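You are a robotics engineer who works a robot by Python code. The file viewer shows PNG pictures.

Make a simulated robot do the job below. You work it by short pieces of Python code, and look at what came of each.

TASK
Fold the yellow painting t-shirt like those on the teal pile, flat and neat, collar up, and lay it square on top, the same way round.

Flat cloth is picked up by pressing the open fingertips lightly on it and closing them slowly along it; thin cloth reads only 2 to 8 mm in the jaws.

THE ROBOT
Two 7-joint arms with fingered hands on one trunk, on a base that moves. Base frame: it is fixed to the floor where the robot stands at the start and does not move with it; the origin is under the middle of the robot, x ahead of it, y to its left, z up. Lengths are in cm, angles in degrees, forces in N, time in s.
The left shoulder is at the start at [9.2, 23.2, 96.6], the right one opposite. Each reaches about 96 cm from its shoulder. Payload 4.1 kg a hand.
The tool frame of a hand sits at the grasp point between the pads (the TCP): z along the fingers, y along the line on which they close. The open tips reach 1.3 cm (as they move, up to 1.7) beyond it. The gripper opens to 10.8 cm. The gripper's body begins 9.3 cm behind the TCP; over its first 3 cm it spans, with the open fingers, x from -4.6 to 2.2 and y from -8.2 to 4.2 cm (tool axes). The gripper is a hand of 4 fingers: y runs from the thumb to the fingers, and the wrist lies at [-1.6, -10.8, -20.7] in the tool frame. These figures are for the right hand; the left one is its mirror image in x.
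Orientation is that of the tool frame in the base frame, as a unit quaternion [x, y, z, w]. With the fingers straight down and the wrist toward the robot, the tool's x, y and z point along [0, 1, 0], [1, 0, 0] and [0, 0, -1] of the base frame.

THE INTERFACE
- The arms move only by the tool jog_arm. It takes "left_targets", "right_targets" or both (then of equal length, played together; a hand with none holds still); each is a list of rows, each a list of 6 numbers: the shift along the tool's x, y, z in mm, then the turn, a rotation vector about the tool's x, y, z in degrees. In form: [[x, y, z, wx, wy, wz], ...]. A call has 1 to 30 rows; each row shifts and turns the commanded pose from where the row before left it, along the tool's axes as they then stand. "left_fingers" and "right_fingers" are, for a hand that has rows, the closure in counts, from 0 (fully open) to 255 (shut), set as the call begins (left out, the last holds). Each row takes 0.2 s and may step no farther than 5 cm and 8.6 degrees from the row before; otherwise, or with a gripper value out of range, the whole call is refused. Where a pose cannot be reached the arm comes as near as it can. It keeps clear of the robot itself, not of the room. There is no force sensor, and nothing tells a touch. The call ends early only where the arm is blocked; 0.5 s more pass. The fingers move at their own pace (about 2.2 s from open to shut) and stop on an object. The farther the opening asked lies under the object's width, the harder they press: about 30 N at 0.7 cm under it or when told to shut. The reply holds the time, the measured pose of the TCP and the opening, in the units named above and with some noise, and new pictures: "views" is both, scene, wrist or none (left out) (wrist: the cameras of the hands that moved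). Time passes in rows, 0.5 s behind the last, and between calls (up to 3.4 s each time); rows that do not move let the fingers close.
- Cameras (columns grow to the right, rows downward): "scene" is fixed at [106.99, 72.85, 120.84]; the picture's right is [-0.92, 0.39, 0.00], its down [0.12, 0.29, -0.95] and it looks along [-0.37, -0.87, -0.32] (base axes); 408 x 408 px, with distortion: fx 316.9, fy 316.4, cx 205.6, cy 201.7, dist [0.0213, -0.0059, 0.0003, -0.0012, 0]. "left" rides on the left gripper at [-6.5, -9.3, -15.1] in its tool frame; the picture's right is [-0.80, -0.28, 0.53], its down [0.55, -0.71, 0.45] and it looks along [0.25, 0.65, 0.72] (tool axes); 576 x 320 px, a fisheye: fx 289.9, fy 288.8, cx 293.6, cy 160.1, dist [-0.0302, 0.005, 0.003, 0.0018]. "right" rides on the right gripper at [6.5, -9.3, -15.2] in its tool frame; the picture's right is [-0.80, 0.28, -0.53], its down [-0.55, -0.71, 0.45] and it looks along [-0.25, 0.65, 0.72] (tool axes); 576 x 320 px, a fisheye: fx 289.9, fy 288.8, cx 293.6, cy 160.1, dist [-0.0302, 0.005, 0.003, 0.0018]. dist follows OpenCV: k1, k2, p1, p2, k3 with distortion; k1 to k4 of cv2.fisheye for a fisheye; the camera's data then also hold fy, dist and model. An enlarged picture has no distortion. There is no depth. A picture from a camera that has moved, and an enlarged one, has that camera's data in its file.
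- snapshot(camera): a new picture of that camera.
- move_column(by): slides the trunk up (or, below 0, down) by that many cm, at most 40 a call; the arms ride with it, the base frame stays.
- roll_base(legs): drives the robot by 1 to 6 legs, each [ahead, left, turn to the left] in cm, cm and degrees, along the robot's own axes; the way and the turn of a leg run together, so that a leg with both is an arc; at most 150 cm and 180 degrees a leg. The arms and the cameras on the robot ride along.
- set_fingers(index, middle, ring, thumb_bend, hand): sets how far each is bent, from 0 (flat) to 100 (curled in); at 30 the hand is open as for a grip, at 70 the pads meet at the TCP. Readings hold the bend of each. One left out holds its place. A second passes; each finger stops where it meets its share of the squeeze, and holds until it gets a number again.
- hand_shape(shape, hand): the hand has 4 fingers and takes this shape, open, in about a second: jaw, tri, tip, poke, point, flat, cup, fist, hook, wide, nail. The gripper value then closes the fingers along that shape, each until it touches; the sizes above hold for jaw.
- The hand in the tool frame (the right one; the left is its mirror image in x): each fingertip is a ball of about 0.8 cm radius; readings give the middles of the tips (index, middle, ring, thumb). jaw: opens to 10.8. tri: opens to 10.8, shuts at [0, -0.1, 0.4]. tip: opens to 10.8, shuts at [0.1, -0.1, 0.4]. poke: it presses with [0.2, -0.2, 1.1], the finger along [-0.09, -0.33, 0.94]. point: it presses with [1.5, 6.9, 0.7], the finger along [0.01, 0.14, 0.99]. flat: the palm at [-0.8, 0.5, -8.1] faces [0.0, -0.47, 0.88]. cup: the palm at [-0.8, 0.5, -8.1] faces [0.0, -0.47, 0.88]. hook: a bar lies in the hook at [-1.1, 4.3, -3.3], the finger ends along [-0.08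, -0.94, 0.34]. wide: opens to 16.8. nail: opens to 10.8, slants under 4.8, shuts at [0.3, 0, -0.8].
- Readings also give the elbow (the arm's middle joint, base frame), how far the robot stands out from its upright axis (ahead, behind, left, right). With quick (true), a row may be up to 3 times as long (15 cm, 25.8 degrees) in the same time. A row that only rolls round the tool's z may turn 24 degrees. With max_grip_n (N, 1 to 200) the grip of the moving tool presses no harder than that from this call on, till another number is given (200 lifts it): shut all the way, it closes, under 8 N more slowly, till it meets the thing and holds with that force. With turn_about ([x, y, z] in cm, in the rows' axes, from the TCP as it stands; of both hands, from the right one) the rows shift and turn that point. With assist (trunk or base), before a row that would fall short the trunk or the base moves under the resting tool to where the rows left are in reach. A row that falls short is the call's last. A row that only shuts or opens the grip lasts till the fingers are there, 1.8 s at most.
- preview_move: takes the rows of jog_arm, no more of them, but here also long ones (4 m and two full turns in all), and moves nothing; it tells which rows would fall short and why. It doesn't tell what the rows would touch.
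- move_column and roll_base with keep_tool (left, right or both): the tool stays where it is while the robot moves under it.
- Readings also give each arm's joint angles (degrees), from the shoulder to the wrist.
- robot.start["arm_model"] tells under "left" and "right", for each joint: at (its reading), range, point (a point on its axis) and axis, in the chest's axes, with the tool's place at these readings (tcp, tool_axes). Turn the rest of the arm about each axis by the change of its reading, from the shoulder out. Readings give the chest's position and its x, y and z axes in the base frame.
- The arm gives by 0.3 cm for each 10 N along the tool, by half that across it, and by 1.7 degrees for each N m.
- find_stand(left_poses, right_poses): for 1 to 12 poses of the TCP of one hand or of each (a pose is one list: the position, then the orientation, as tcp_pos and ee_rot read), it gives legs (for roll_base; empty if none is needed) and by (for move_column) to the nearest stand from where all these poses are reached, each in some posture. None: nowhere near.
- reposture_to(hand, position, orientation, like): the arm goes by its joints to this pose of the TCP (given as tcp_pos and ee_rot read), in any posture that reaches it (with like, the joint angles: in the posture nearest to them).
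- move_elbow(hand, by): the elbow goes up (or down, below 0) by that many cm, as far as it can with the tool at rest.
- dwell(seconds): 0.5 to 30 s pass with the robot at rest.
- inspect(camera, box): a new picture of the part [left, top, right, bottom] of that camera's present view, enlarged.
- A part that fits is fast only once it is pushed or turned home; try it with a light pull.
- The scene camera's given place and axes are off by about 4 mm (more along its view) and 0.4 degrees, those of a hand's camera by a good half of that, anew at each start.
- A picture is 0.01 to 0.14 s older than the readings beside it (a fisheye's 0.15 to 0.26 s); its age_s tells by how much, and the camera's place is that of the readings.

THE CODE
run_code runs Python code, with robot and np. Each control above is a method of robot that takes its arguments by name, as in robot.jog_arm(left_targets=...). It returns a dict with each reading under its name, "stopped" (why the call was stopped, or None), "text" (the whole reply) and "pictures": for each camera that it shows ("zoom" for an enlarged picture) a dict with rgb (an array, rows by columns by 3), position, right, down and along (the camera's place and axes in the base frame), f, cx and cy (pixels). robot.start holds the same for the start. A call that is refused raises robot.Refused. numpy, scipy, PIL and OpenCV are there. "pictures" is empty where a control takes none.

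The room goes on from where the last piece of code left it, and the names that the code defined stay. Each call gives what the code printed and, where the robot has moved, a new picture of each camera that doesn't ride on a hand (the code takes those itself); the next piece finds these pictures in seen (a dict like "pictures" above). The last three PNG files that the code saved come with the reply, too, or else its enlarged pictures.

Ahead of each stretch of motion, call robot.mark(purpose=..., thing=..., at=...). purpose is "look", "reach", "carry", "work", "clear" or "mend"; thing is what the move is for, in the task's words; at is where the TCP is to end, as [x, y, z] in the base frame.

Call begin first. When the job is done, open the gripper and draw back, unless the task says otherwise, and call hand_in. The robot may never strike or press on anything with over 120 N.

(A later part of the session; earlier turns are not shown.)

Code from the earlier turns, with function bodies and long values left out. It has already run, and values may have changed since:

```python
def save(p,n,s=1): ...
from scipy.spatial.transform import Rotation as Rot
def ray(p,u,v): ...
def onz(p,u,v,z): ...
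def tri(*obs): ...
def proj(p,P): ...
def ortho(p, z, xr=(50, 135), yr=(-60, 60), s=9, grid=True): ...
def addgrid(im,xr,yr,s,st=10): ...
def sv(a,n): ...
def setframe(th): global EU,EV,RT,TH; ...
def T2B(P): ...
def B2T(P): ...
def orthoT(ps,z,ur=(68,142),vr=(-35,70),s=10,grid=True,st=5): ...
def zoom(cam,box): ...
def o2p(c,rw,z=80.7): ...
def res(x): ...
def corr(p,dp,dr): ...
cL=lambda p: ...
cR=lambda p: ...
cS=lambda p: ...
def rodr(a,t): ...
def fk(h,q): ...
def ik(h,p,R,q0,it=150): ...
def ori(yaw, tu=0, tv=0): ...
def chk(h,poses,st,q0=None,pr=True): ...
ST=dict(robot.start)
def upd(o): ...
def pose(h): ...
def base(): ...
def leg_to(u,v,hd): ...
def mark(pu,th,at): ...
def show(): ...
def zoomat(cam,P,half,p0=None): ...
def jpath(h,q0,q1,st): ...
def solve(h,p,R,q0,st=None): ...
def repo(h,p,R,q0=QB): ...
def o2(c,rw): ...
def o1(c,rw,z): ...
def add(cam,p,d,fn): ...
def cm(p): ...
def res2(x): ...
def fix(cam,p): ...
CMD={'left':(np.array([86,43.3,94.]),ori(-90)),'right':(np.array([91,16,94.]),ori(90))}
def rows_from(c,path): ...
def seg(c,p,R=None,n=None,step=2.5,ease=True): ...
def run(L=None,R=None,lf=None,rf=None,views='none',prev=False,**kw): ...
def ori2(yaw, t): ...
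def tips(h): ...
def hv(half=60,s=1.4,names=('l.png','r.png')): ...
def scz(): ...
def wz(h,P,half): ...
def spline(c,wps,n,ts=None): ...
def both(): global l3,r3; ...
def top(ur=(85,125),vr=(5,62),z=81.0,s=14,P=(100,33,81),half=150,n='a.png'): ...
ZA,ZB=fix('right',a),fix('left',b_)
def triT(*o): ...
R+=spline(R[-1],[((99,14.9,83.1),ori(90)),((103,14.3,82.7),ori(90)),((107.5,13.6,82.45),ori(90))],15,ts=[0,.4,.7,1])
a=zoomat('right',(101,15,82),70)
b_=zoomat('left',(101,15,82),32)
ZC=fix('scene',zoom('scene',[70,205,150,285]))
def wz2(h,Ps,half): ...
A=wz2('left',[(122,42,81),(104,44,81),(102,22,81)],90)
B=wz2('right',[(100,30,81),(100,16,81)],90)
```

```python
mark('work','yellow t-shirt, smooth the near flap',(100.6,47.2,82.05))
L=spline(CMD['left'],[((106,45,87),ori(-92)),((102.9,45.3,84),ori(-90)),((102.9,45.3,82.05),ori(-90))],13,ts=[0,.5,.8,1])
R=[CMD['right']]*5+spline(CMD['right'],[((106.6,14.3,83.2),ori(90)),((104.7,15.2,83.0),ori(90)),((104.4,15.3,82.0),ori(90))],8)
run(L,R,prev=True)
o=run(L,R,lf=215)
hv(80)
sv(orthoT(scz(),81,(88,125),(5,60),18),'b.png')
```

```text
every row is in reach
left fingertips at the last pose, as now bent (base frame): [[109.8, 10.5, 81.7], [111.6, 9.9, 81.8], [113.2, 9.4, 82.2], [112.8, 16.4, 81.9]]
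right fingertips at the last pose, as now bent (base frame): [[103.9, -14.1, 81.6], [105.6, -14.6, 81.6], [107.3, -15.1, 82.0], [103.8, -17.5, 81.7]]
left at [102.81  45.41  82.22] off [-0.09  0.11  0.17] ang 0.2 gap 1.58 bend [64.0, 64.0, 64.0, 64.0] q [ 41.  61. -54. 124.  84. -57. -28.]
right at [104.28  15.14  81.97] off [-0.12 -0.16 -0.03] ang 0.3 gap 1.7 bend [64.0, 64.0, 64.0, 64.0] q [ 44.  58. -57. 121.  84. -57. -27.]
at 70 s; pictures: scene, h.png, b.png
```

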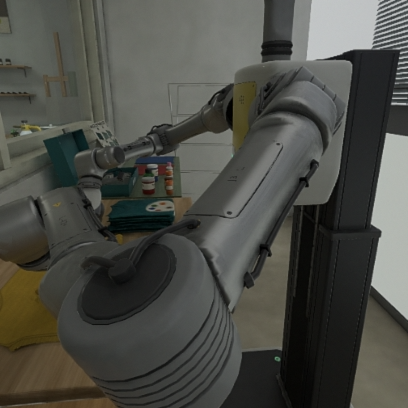

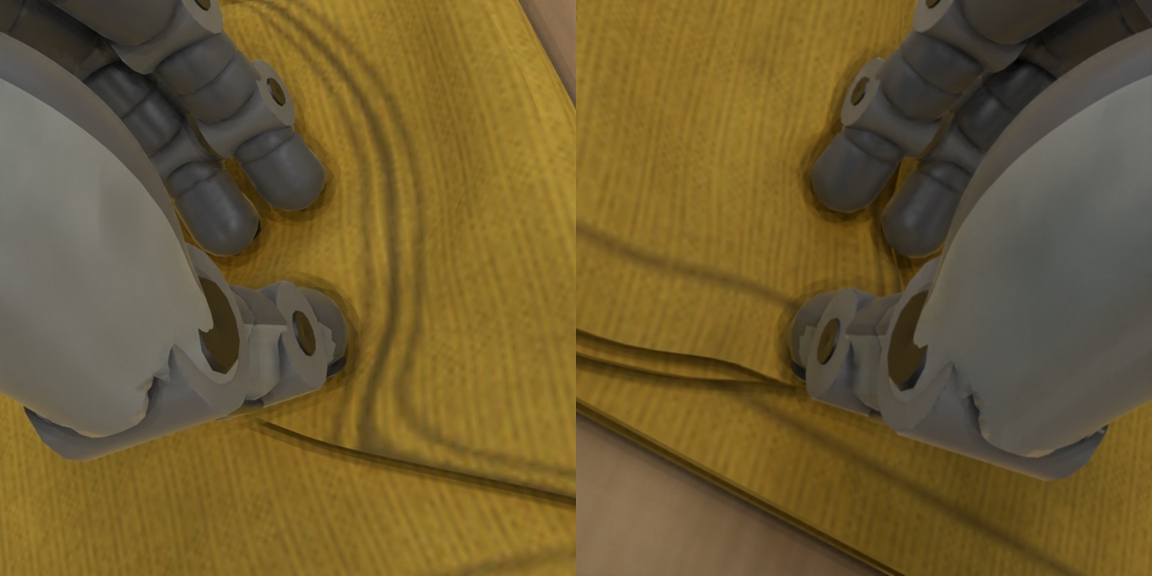

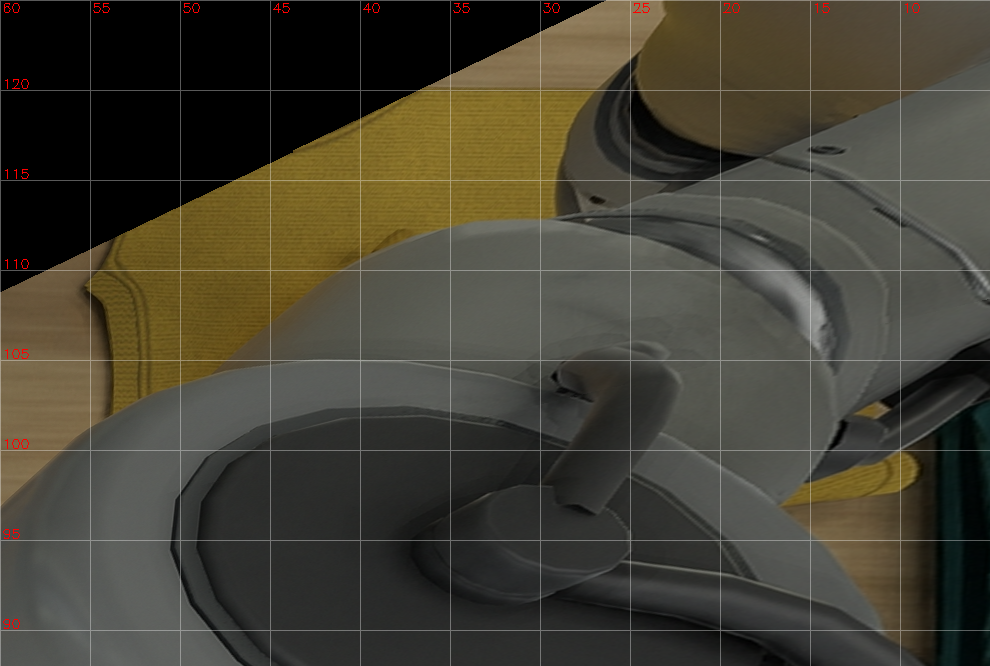

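```python
L=seg(CMD['left'],(100.7,46.9,81.8),n=7);R=seg(CMD['right'],(101.2,13.9,81.9),n=7)
o=run(L,R)
hv(120)
A=wz2('left',[(100,50,81)],110);B=wz2('right',[(100,16,81)],110)
sv(np.hstack([orthoT(A,81,(88,125),(5,60),14),orthoT(B,81,(88,125),(5,60),14)]),'a.png')
sv(orthoT(scz(),81,(88,125),(5,60),18),'b.png')
```

```text
left at [100.54  46.95  81.98] off [-0.16  0.05  0.18] ang 0.2 gap 1.58 bend [64.0, 64.0, 64.0, 64.0] q [ 38.  64. -54. 128.  83. -56. -28.]
right at [101.27  13.9   81.91] off [ 0.07 -0.    0.01] ang 0.3 gap 1.77 bend [64.0, 64.0, 64.0, 63.0] q [ 41.  62. -56. 127.  82. -55. -26.]
at 72 s; pictures: scene, h.png, a.png, b.png
```

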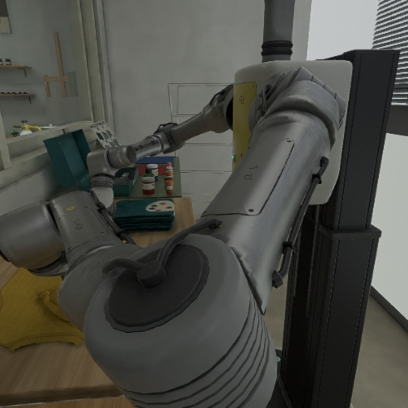

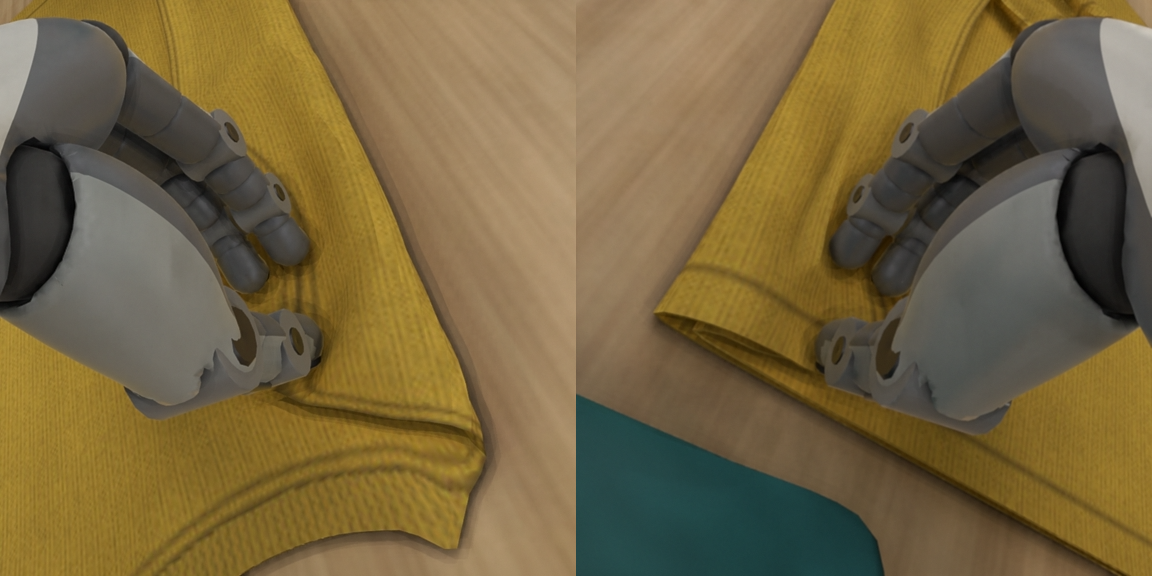

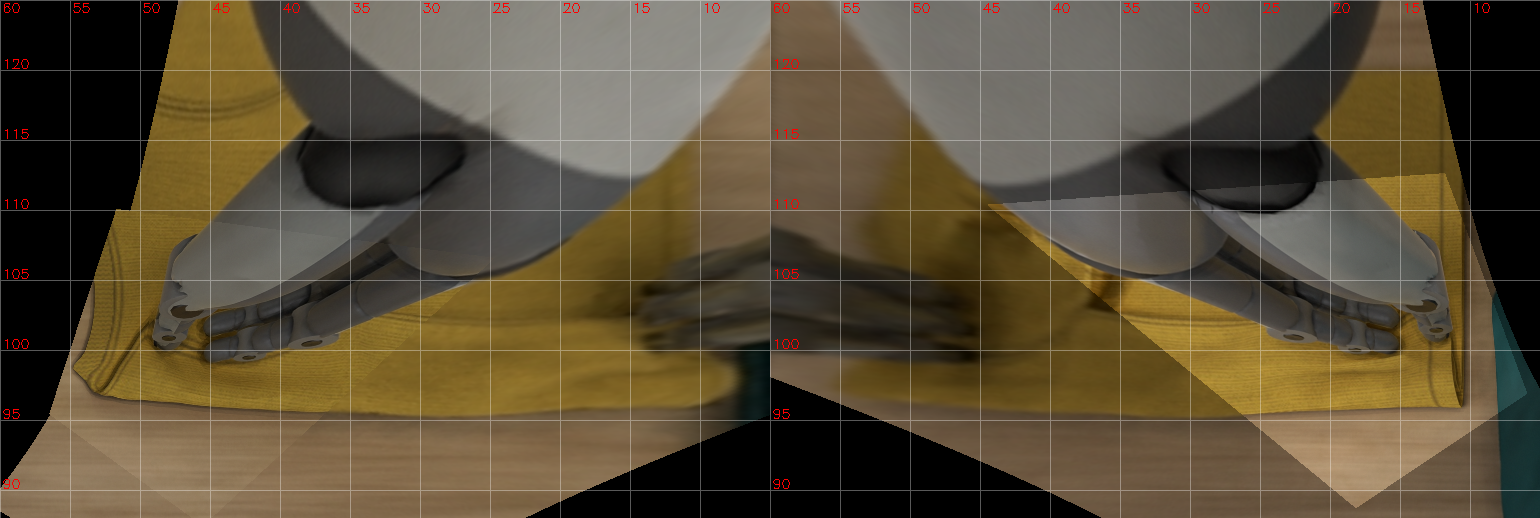

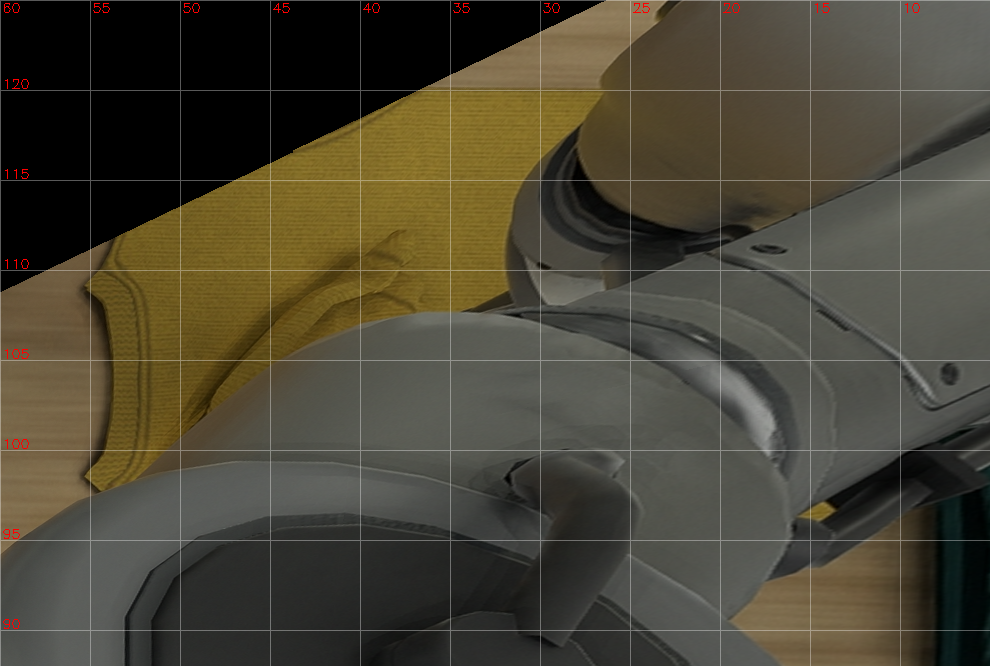

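```python
L=seg(CMD['left'],(100.7,46.9,81.6),n=1);L+=seg(L[-1],(98.7,48.0,81.6),n=6)
R=spline(CMD['right'],[((101.8,13.9,84.5),ori(90)),((109,14.2,90),ori(90))],7,ts=[0,.4,1])
o=run(L,R)
hv(120)
A=wz2('left',[(100,50,81)],110);B=wz2('right',[(100,30,81),(100,16,81)],90)
sv(np.hstack([orthoT(A,81,(88,125),(5,60),14),orthoT(B,81,(88,125),(5,60),14)]),'a.png')
```

```text
left at [98.58 48.09 81.69] off [-0.12  0.09  0.09] ang 0.2 gap 1.58 bend [64.0, 64.0, 64.0, 64.0] q [ 35.  66. -53. 131.  82. -54. -28.]
right at [109.06  14.17  90.04] off [ 0.06 -0.03  0.04] ang 0.3 gap 1.77 bend [64.0, 64.0, 64.0, 63.0] q [ 52.  59. -51. 117.  95. -63. -30.]
at 74 s; pictures: scene, h.png, a.png
```

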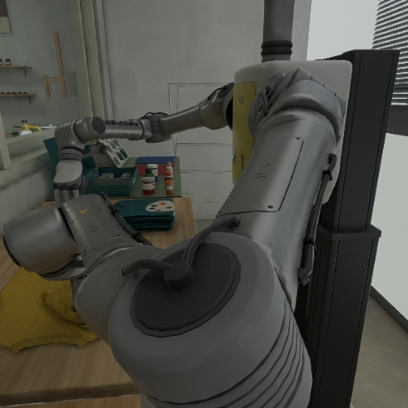

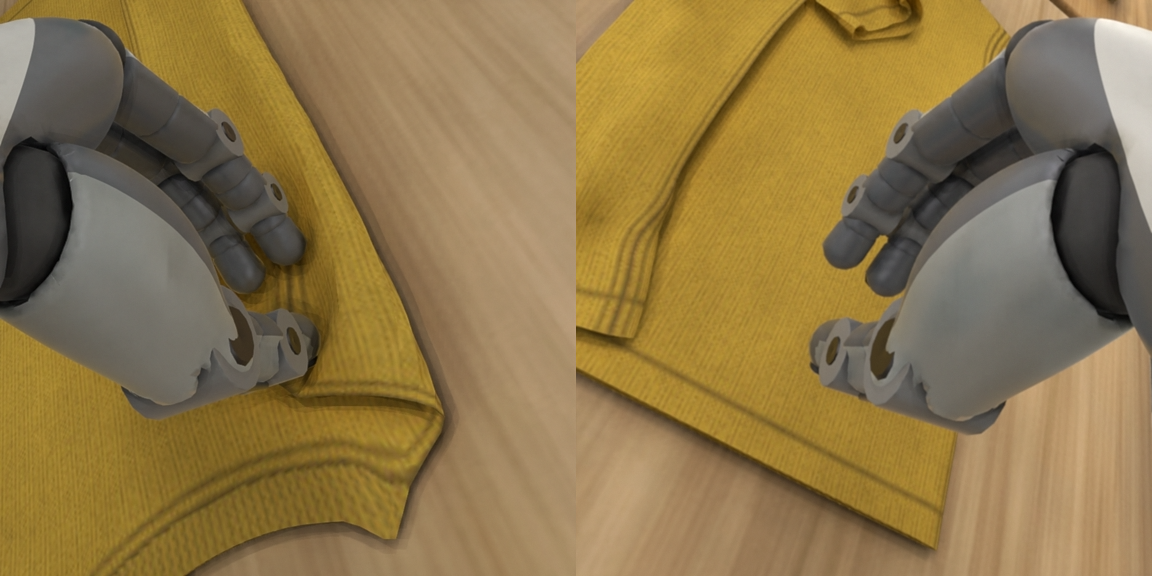

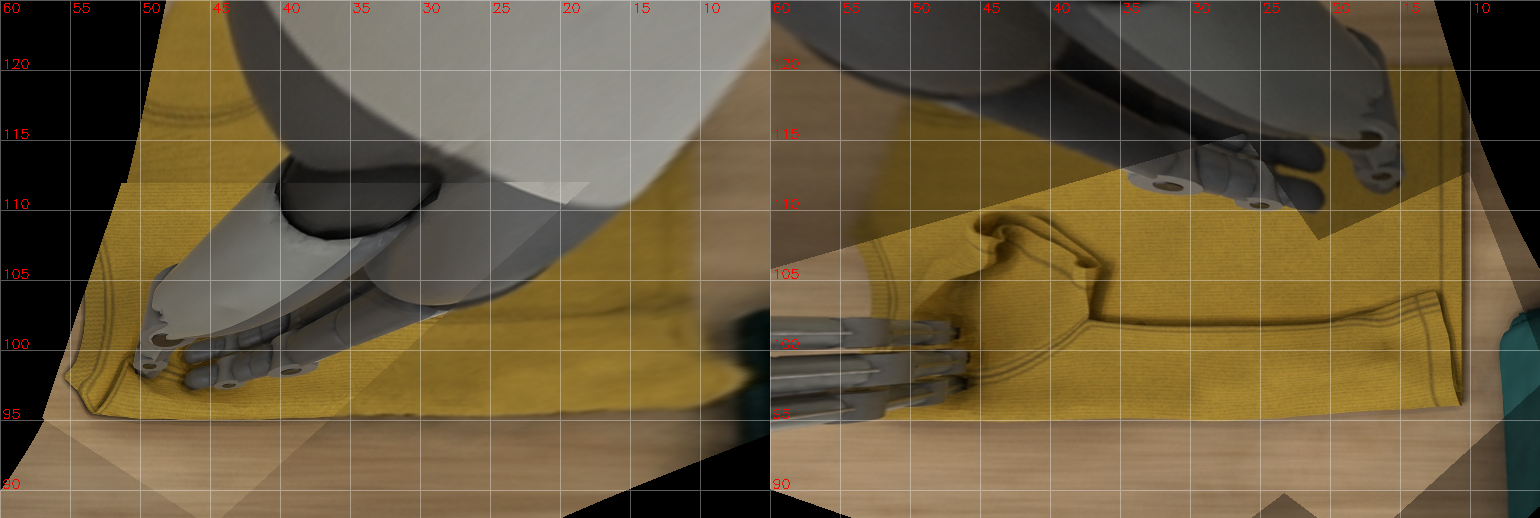

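```python
mark('reach','yellow t-shirt, far sleeve and hem corner',(125.5,43.4,86.5))
L=spline(CMD['left'],[((99.3,48,85),ori(-90)),((112,46,90),ori(-88)),((125.3,43.5,86.5),ori(-85))],17,ts=[0,.25,.62,1])
R=spline(CMD['right'],[((114,14.4,89.5),ori(91)),((118.6,14.5,86.5),ori(92))],17)
run(L,R,prev=True)
o=run(L[:3],R[:3]);o=run(L[3:],R[3:],lf=152,rf=147)
both()
A=wz2('left',[(104,44,81),(124,42,81)],90);B=wz2('right',[(103,35,81),(118,15,81)],90)
sv(np.hstack([orthoT(A,80.7,(90,140),(5,60),14),orthoT(B,80.7,(90,140),(5,60),14)]),'a.png')
sv(orthoT(scz(),80.7,(88,125),(5,60),18),'b.png')
```

```text
every row is in reach
left fingertips at the last pose, as now bent (base frame): [[131.2, 3.6, 86.3], [133.1, 3.2, 86.3], [134.7, 2.8, 86.7], [132.8, 6.7, 86.4]]
right fingertips at the last pose, as now bent (base frame): [[117.1, -19.0, 86.1], [118.9, -19.5, 86.1], [120.6, -19.9, 86.5], [117.1, -22.5, 86.2]]
left at [98.82 48.04 83.73] off [-0.07  0.04  0.28] ang 0.2 gap 1.61 bend [64.0, 63.0, 64.0, 64.0] q [ 37.  68. -52. 132.  85. -56. -28.]
right at [110.47  14.2   89.88] off [ 0.07 -0.07 -0.08] ang 0.4 gap 1.77 bend [64.0, 64.0, 64.0, 63.0] q [ 54.  58. -52. 114.  96. -63. -32.]
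left at [125.03  43.65  86.63] off [-0.27  0.15  0.13] ang 0.3 gap 3.99 bend [54.0, 54.0, 54.0, 55.0] q [ 61.  41. -51.  77.  96. -69. -47.]
right at [118.33  14.48  86.5 ] off [-0.27 -0.02  0.  ] ang 0.3 gap 4.53 bend [53.0, 53.0, 53.0, 54.0] q [ 58.  48. -53.  92.  99. -68. -46.]
at 79 s; pictures: scene, lr.png, a.png, b.png
```

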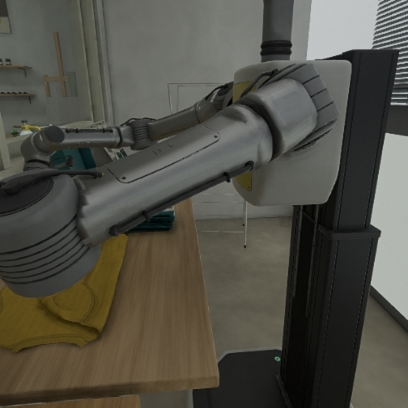

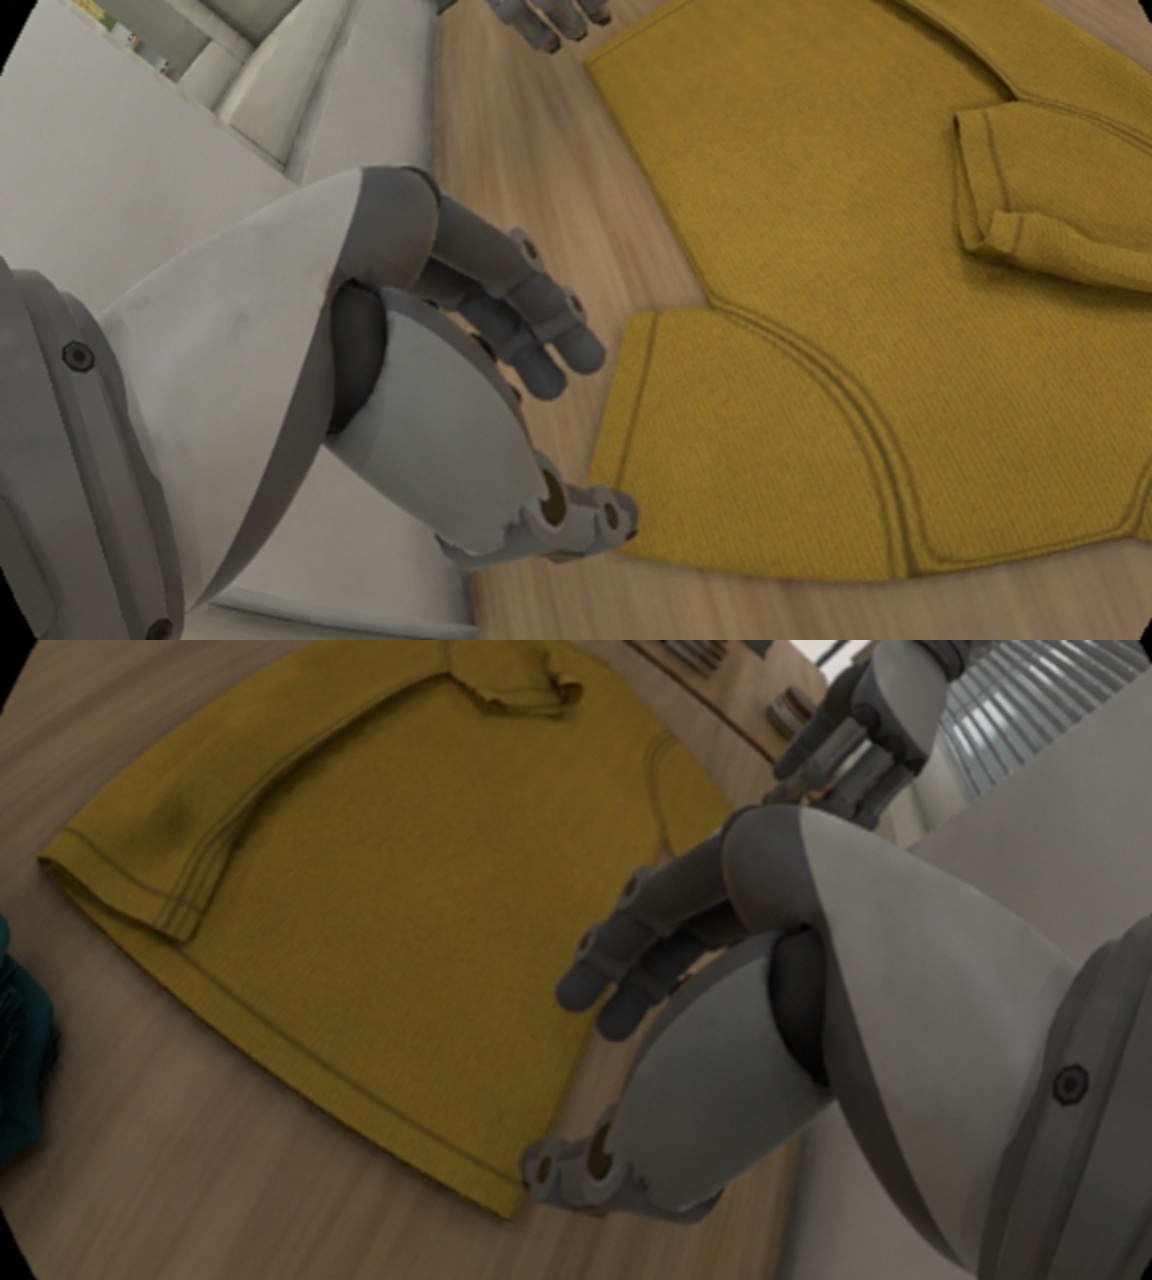

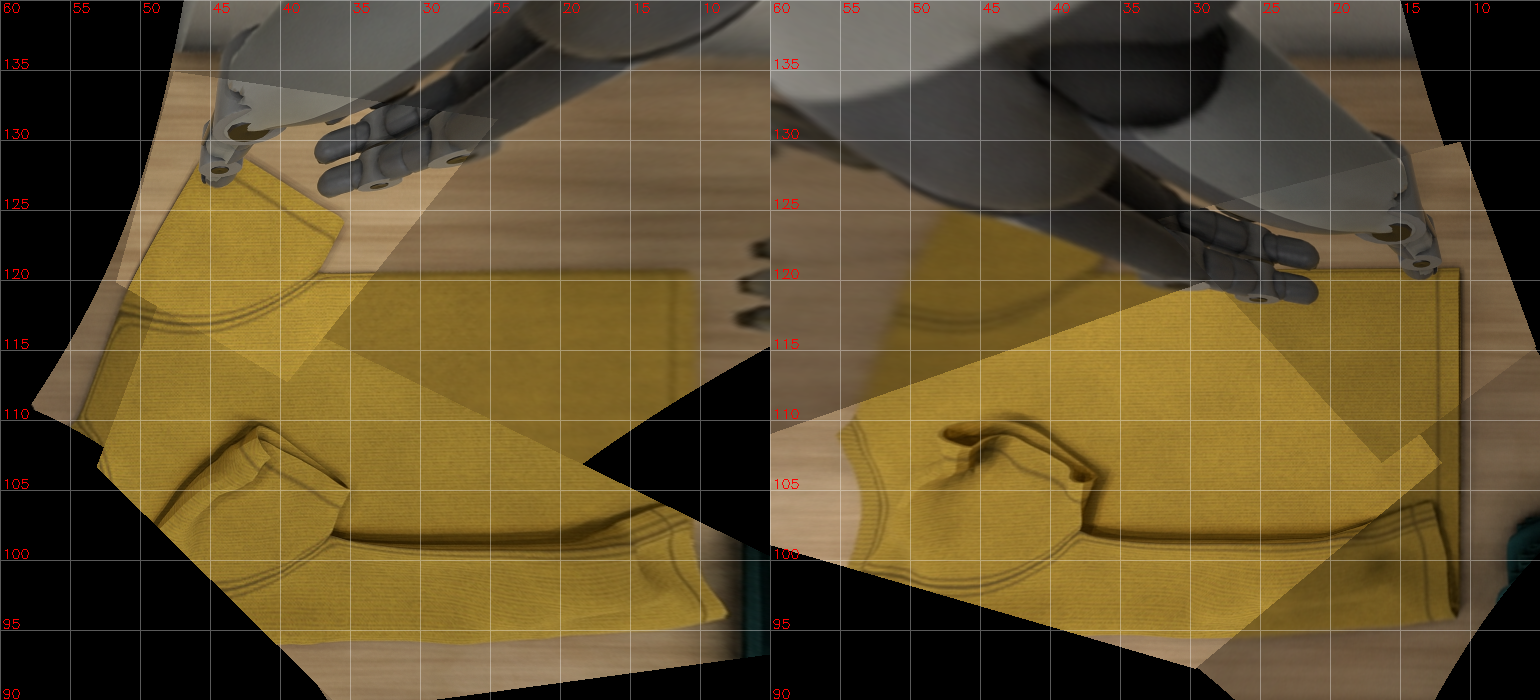

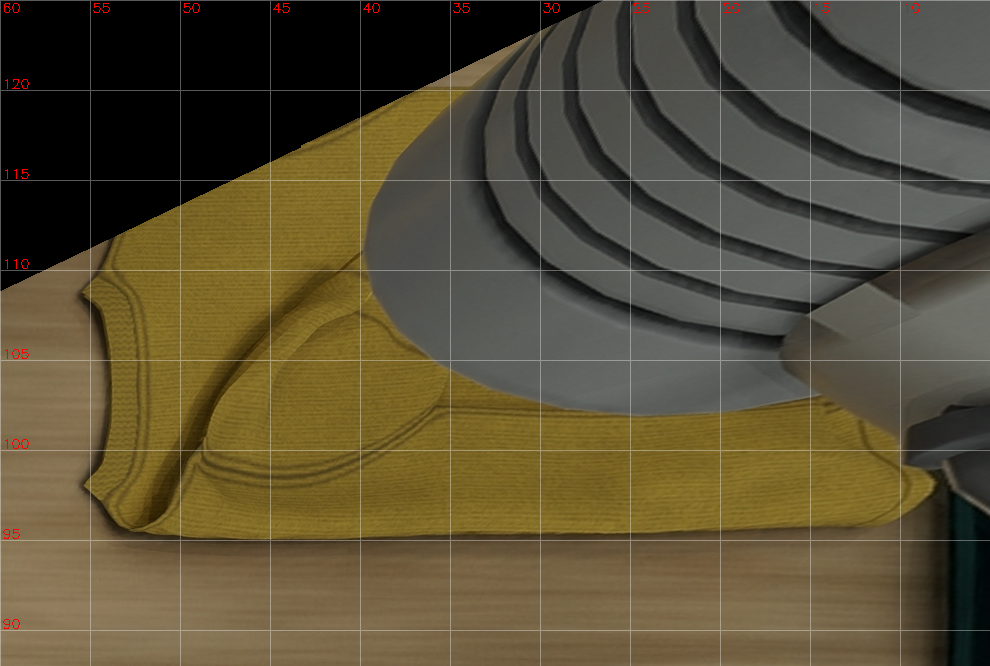

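```python
L=seg(CMD['left'],(126.45,43.3,82.6),n=4);L+=seg(L[-1],(126.45,43.3,81.33),n=3)
R=seg(CMD['right'],(119.5,14.7,82.6),n=4);R+=seg(R[-1],(119.5,14.7,81.42),n=3)
o=run(L,R);print(tips('left'));print(tips('right'))
hv(80)
```

```text
left at [126.32  43.39  81.57] off [-0.13  0.09  0.24] ang 0.2 gap 3.94 bend [54.0, 54.0, 54.0, 55.0] q [ 60.  37. -53.  69.  96. -66. -53.]
right at [119.43  14.57  81.49] off [-0.07 -0.13  0.07] ang 0.3 gap 4.53 bend [53.0, 53.0, 53.0, 54.0] q [ 55.  44. -54.  87.  97. -66. -51.]
[[125.66  40.48  81.23]
 [127.56  40.67  81.19]
 [129.28  40.63  81.57]
 [126.27  46.42  81.14]]
[[118.43  17.62  81.07]
 [120.18  17.62  81.07]
 [122.15  17.79  81.49]
 [119.88  11.5   81.2 ]]
at 81 s; pictures: scene, h.png
```

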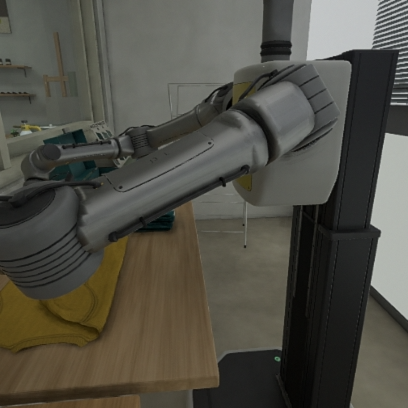

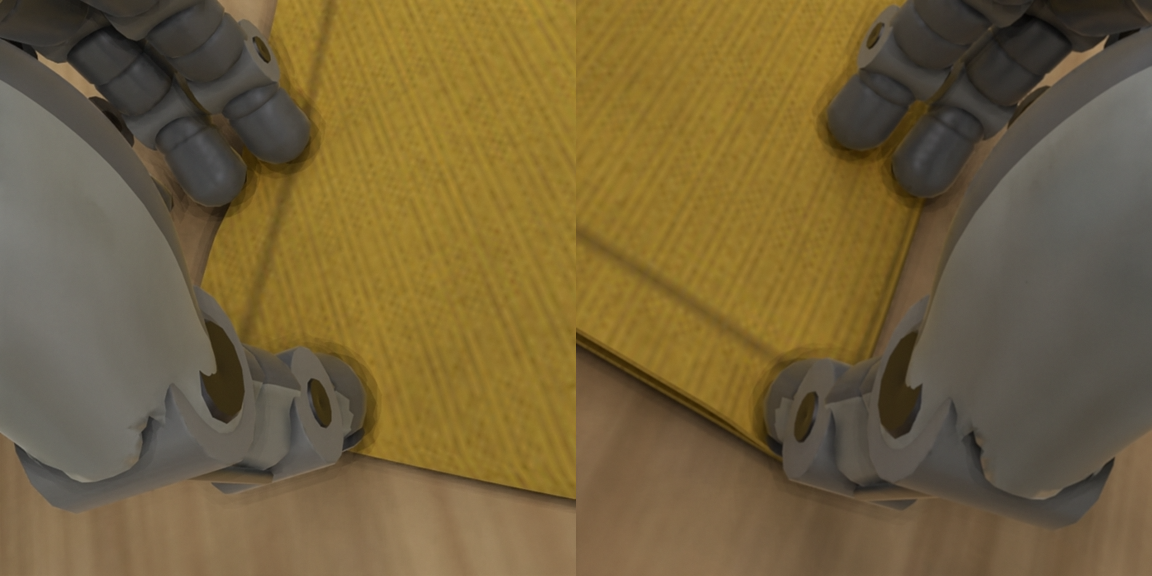

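```python
mark('work','yellow t-shirt, pinch the far side',(126.3,43.3,81.4))
L=seg(CMD['left'],(126.45,43.3,81.2),n=1)*7;R=seg(CMD['right'],(119.5,14.7,81.33),n=1)*7
o=run(L,R,lf=255,rf=255);print(tips('left'));print(tips('right'))
hv(80)
A=wz2('left',[(104,44,81),(124,42,81)],90);B=wz2('right',[(103,35,81),(118,15,81)],90)
sv(np.hstack([orthoT(A,80.7,(90,140),(5,60),14),orthoT(B,80.7,(90,140),(5,60),14)]),'a.png')
```

```text
left at [126.4   43.14  81.54] off [-0.05 -0.16  0.34] ang 0.4 gap 0.0 bend [65.0, 69.0, 71.0, 70.0] q [ 60.  37. -53.  69.  96. -66. -53.]
right at [119.36  14.71  81.57] off [-0.14  0.01  0.24] ang 0.2 gap 0.02 bend [67.0, 70.0, 71.0, 70.0] q [ 55.  44. -54.  86.  97. -66. -51.]
[[125.59  42.3   80.91]
 [127.33  42.54  80.95]
 [129.09  42.99  81.57]
 [126.25  44.02  81.01]]
[[118.36  15.55  81.06]
 [120.31  15.2   80.95]
 [122.08  15.39  81.61]
 [119.39  13.53  81.06]]
at 83 s; pictures: scene, h.png, a.png
```

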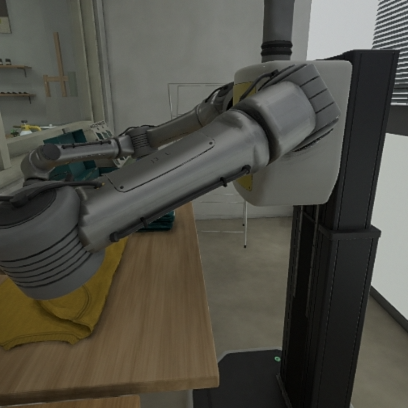

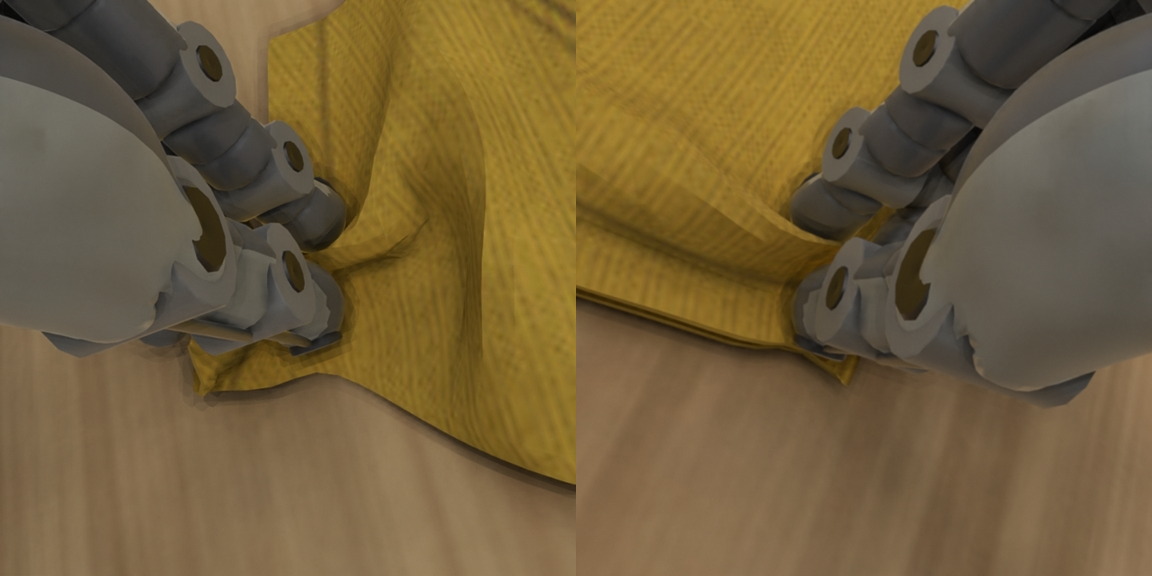

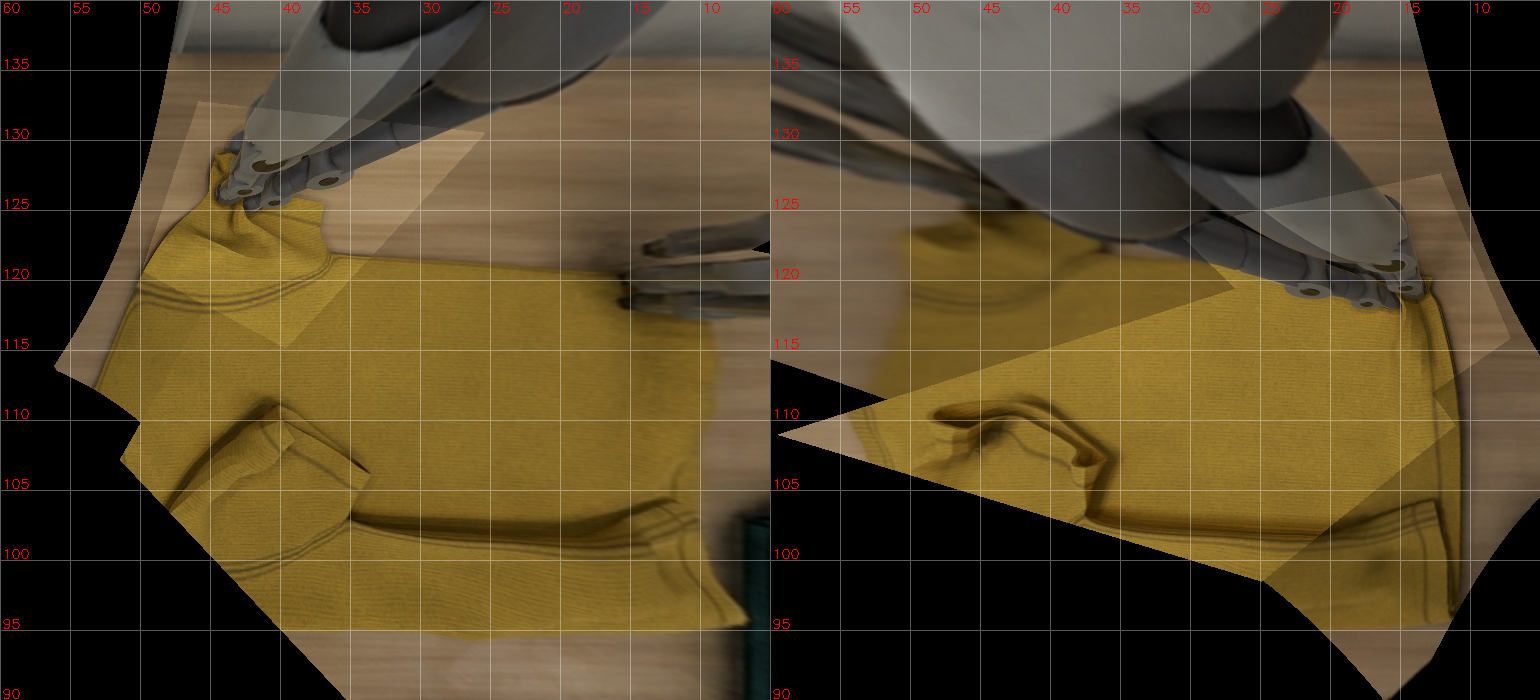

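```python
sv(orthoT(scz(),80.9,(88,125),(5,60),18),'b.png')
def o3(yaw,t):
    R=ori(yaw);a=R[:,1]*(-np.sign(R[1,1]));return Rot.from_rotvec(a*np.radians(t)).as_matrix()@R
LW=[((125.2,43.4,84.0),ori2(-85,2)),((120.5,43.6,89.6),ori2(-88,12)),((114.9,43.9,91.8),ori2(-90,26)),((108.6,44.3,89.2),ori2(-93,42)),((103.8,44.6,84.2),ori2(-95,55))]
RW=[((119.1,14.6,82.8),ori2(91,2)),((116.7,14.4,85.0),ori2(84,13)),((113.9,14.1,85.7),ori2(76,27)),((111.7,13.8,84.8),ori2(68,42)),((110.2,13.6,83.2),ori2(60,55))]
ts=[0,.13,.35,.56,.78,1]
L=spline(CMD['left'],LW,28,ts);R=spline(CMD['right'],RW,28,ts)
chk('left',LW,base(),ST['left_joint angles']);chk('right',RW,base(),ST['right_joint angles'])
run(L,R,prev=True)
```

```text
l [125.  43.  84.] [ 60.  40. -51.  77.  94. -68. -48.] err 0.0 0.0 margin 47 elbow [ 94.  70. 106.]
l [120.  44.  90.] [ 57.  51. -51. 101.  88. -61. -39.] err 0.0 0.0 margin 43 elbow [ 91.  76. 108.]
l [115.  44.  92.] [ 50.  60. -51. 123.  70. -52. -30.] err 0.0 0.0 margin 21 elbow [ 86.  81. 108.]
l [109.  44.  89.] [ 35.  65. -55. 136.  37. -41. -22.] err 0.0 0.0 margin 8 elbow [ 79.  85. 104.]
l [104.  45.  84.] [ 21.  65. -62. 134.  -4. -28. -11.] err 0.0 0.0 margin 10 elbow [ 72.  86. 100.]
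r [119.  15.  83.] [ 55.  46. -52.  91.  95. -66. -47.] err 0.0 0.0 margin 49 elbow [ 92. -16. 105.]
r [117.  14.  85.] [ 51.  54. -55. 110.  77. -54. -29.] err 0.0 0.0 margin 34 elbow [ 88. -20. 105.]
r [114.  14.  86.] [ 42.  57. -56. 125.  43. -52.  -7.] err 0.0 0.0 margin 19 elbow [ 84. -23. 103.]
r [112.  14.  85.] [ 32.  52. -59. 130.   9. -60.   4.] err 0.0 0.0 margin 14 elbow [ 81. -21.  97.]
r [110.  14.  83.] [ 22.  42. -59. 127. -17. -68.   2.] err 0.0 0.0 margin 17 elbow [ 76. -17.  89.]
every row is in reach
left fingertips at the last pose, as now bent (base frame): [[111.8, 11.7, 83.2], [112.8, 11.2, 84.7], [113.6, 11.8, 86.5], [112.7, 12.8, 84.0]]
right fingertips at the last pose, as now bent (base frame): [[109.6, -18.8, 82.2], [110.3, -19.7, 83.6], [110.3, -20.4, 85.5], [108.9, -20.0, 82.9]]
at 83 s; pictures: scene, b.png
```

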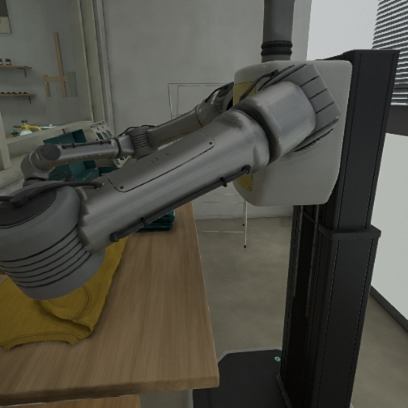

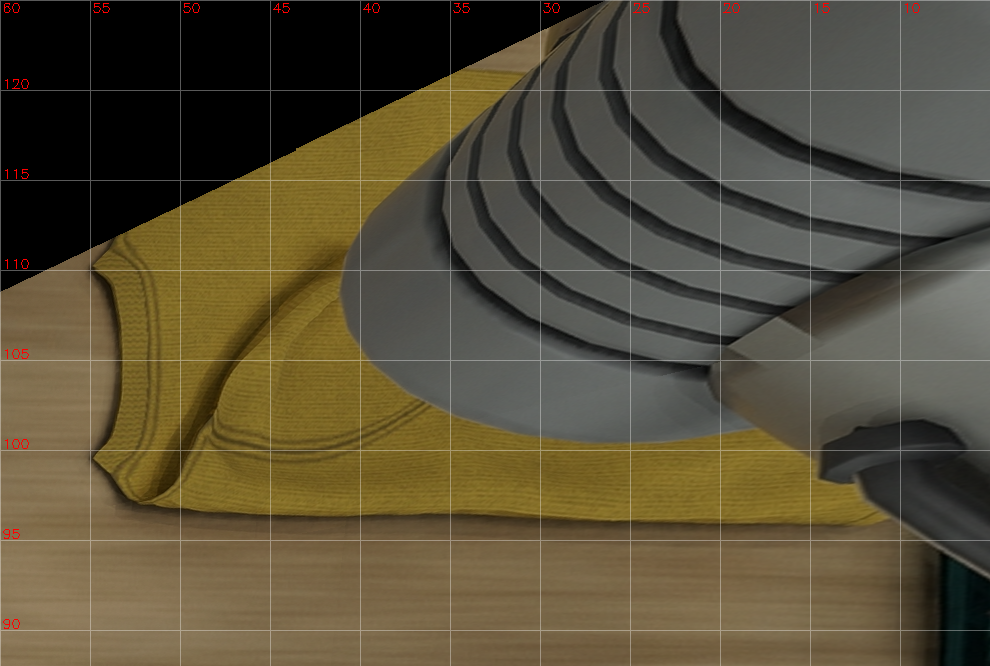

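```python
mark('work','yellow t-shirt, fold the far side in',(114.9,43.9,91.8))
L=spline(CMD['left'],LW[:3],15,[0,.25,.63,1]);R=spline(CMD['right'],RW[:3],15,[0,.25,.63,1])
o=run(L,R)
hv(100)
for dz in(8,14):
    chk('left',LW[2:],base()+[0,0,0,dz],ST['left_joint angles']);chk('right',RW[2:],base()+[0,0,0,dz],ST['right_joint angles'])
print(B2T(ST['right_elbow']),B2T(ST['left_elbow']))
```

```text
left at [114.74  43.65  91.73] off [-0.16 -0.25 -0.07] ang 0.4 gap 0.0 bend [65.0, 68.0, 72.0, 70.0] q [ 48.  59. -51. 123.  67. -52. -29.]
right at [113.86  14.01  85.68] off [-0.04 -0.09 -0.02] ang 0.4 gap 0.02 bend [69.0, 70.0, 72.0, 70.0] q [ 39.  56. -55. 124.  42. -52. -10.]
l [115.  44.  92.] [ 43.  56. -54. 118.  63. -48. -33.] err 0.0 0.0 margin 26 elbow [ 84.  80. 111.]
l [109.  44.  89.] [ 27.  59. -56. 129.  30. -37. -28.] err 0.0 0.0 margin 15 elbow [ 76.  83. 107.]
l [104.  45.  84.] [ 10.  55. -56. 125.  -0. -23. -25.] err 0.0 0.0 margin 19 elbow [ 68.  83. 101.]
r [114.  14.  86.] [ 34.  51. -57. 117.  36. -47. -12.] err 0.0 0.0 margin 27 elbow [ 82. -21. 105.]
r [112.  14.  85.] [ 22.  45. -56. 120.   2. -53.  -3.] err 0.0 0.0 margin 24 elbow [ 76. -19.  99.]
r [110.  14.  83.] [ 12.  35. -54. 115. -25. -55.  -1.] err 0.0 0.0 margin 29 elbow [ 71. -14.  93.]
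l [115.  44.  92.] [ 39.  53. -56. 113.  59. -44. -37.] err 0.0 0.0 margin 31 elbow [ 83.  79. 114.]
l [109.  44.  89.] [ 21.  54. -56. 122.  28. -33. -34.] err 0.0 0.0 margin 22 elbow [ 74.  81. 109.]
l [104.  45.  84.] [  4.  49. -53. 117.   4. -18. -36.] err 0.0 0.0 margin 27 elbow [ 65.  80. 104.]
r [114.  14.  86.] [ 30.  47. -58. 110.  32. -42. -15.] err 0.0 0.0 margin 34 elbow [ 80. -19. 108.]
r [112.  14.  85.] [ 16.  39. -53. 112.  -2. -46.  -7.] err 0.0 0.0 margin 32 elbow [ 73. -16. 101.]
r [110.  14.  83.] [  6.  29. -50. 105. -31. -45.  -2.] err 0.0 0.0 margin 39 elbow [ 67. -11.  96.]
[ 83.22286078 -22.08290839 100.94      ] [ 85.6441867  81.3965803 106.19     ]
at 87 s; pictures: scene, h.png
```

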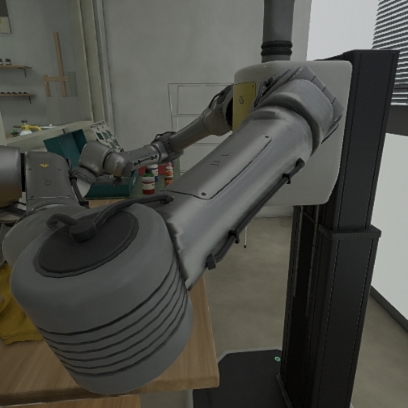

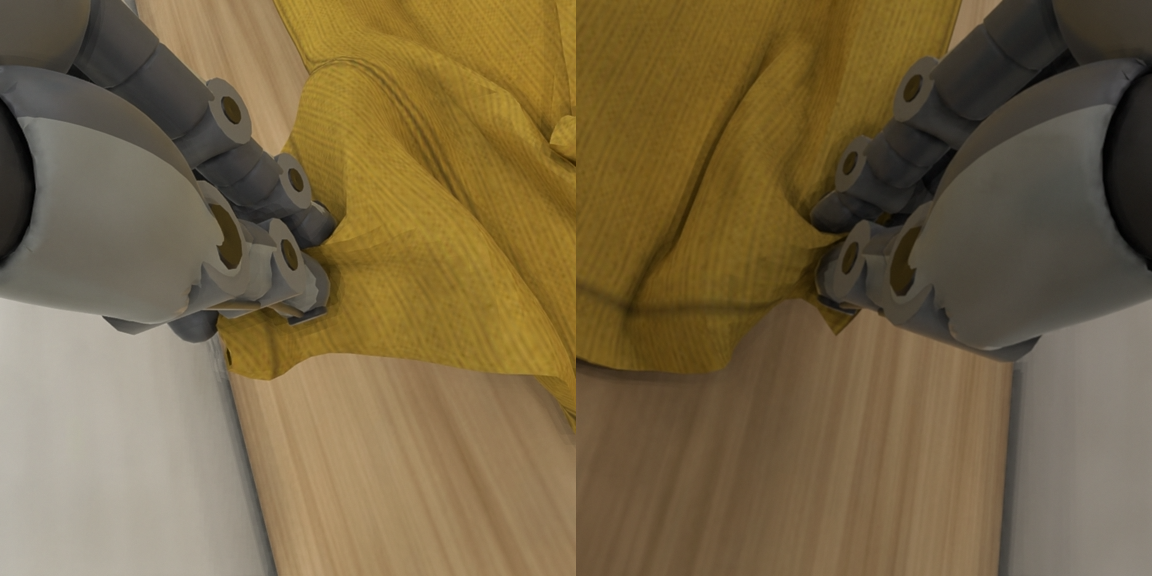

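```python
o=upd(robot.move_column(by=14,keep_tool='both'));show()
for h in CMD:
    p,R=pose(h);print(h,(p-CMD[h][0]).round(2),np.degrees(Rot.from_matrix(R.T@CMD[h][1]).magnitude()));CMD[h]=(p,R)
print('elbows',B2T(ST['right_elbow']).round(),B2T(ST['left_elbow']).round())
L=spline(CMD['left'],LW[3:],14);R=spline(CMD['right'],RW[3:],14)
run(L,R,prev=True)
mark('work','yellow t-shirt, fold the far side in',LW[-1][0])
o=run(L[:10],R[:10])
print('elbows',B2T(ST['right_elbow']).round(),B2T(ST['left_elbow']).round())
both()
```

```text
base [ 53.6  29.    0.2 132.4]
left [114.67  43.8   91.84] z [ 0.44  0.   -0.9 ] y [ 0. -1. -0.] gap 0.0 [37.7, 51.8, -57.6, 112.7, 56.1, -42.5, -35.4]
right [113.75  14.04  85.62] z [ 0.44 -0.11 -0.89] y [0.24 0.97 0.  ] gap 0.02 [29.8, 47.1, -59.8, 108.8, 31.3, -39.9, -14.9]
left [-0.23 -0.1   0.04] 0.28011238651189124
right [-0.15 -0.06 -0.08] 0.40304884435747507
elbows [ 80. -19. 108.] [ 83.  79. 113.]
every row is in reach
left fingertips at the last pose, as now bent (base frame): [[112.0, 11.7, 83.0], [113.0, 11.2, 84.6], [113.8, 11.8, 86.4], [112.9, 12.8, 83.8]]
right fingertips at the last pose, as now bent (base frame): [[109.7, -18.9, 82.3], [110.4, -19.7, 83.7], [110.5, -20.4, 85.5], [109.0, -20.0, 83.0]]
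left at [106.08  44.49  87.05] off [0.06 0.01 0.04] ang 0.3 gap 0.0 bend [64.0, 68.0, 72.0, 70.0] q [ 10.  49. -53. 119.  18. -26. -40.]
right at [110.94  13.8   84.25] off [0.07 0.11 0.15] ang 0.3 gap 0.02 bend [69.0, 70.0, 72.0, 70.0] q [  9.  33. -51. 107. -18. -43.  -5.]
elbows [ 69. -13.  98.] [ 68.  80. 104.]
at 92 s; pictures: scene, lr.png
```

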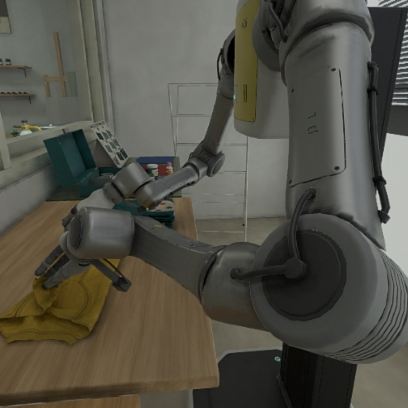

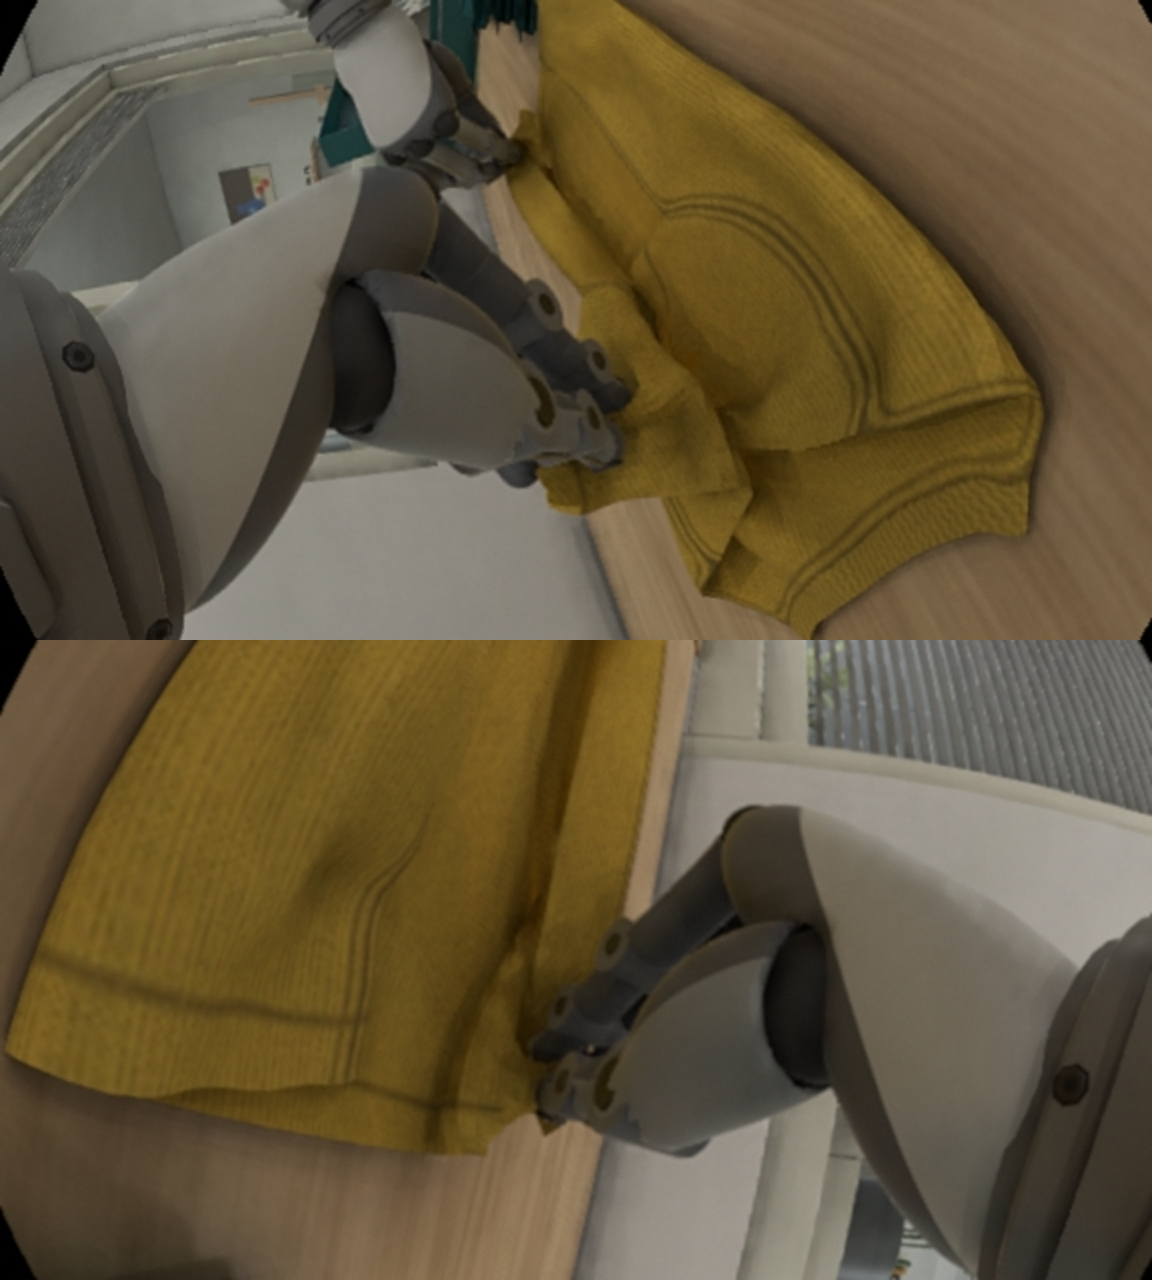

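```python
A=wz2('left',[(110,48,82),(112,28,82)],90);B=wz2('right',[(112,30,82),(110,13,81)],90)
sv(np.hstack([orthoT(A,81,(90,125),(5,60),14),orthoT(B,81,(90,125),(5,60),14)]),'a.png')
sv(np.hstack([A[2]['rgb'],B[1]['rgb']]),'h.png')
save(zoom('scene',[0,200,150,350]),'s.png',2.4)
```

```text
at 92 s; pictures: a.png, h.png, s.png
```

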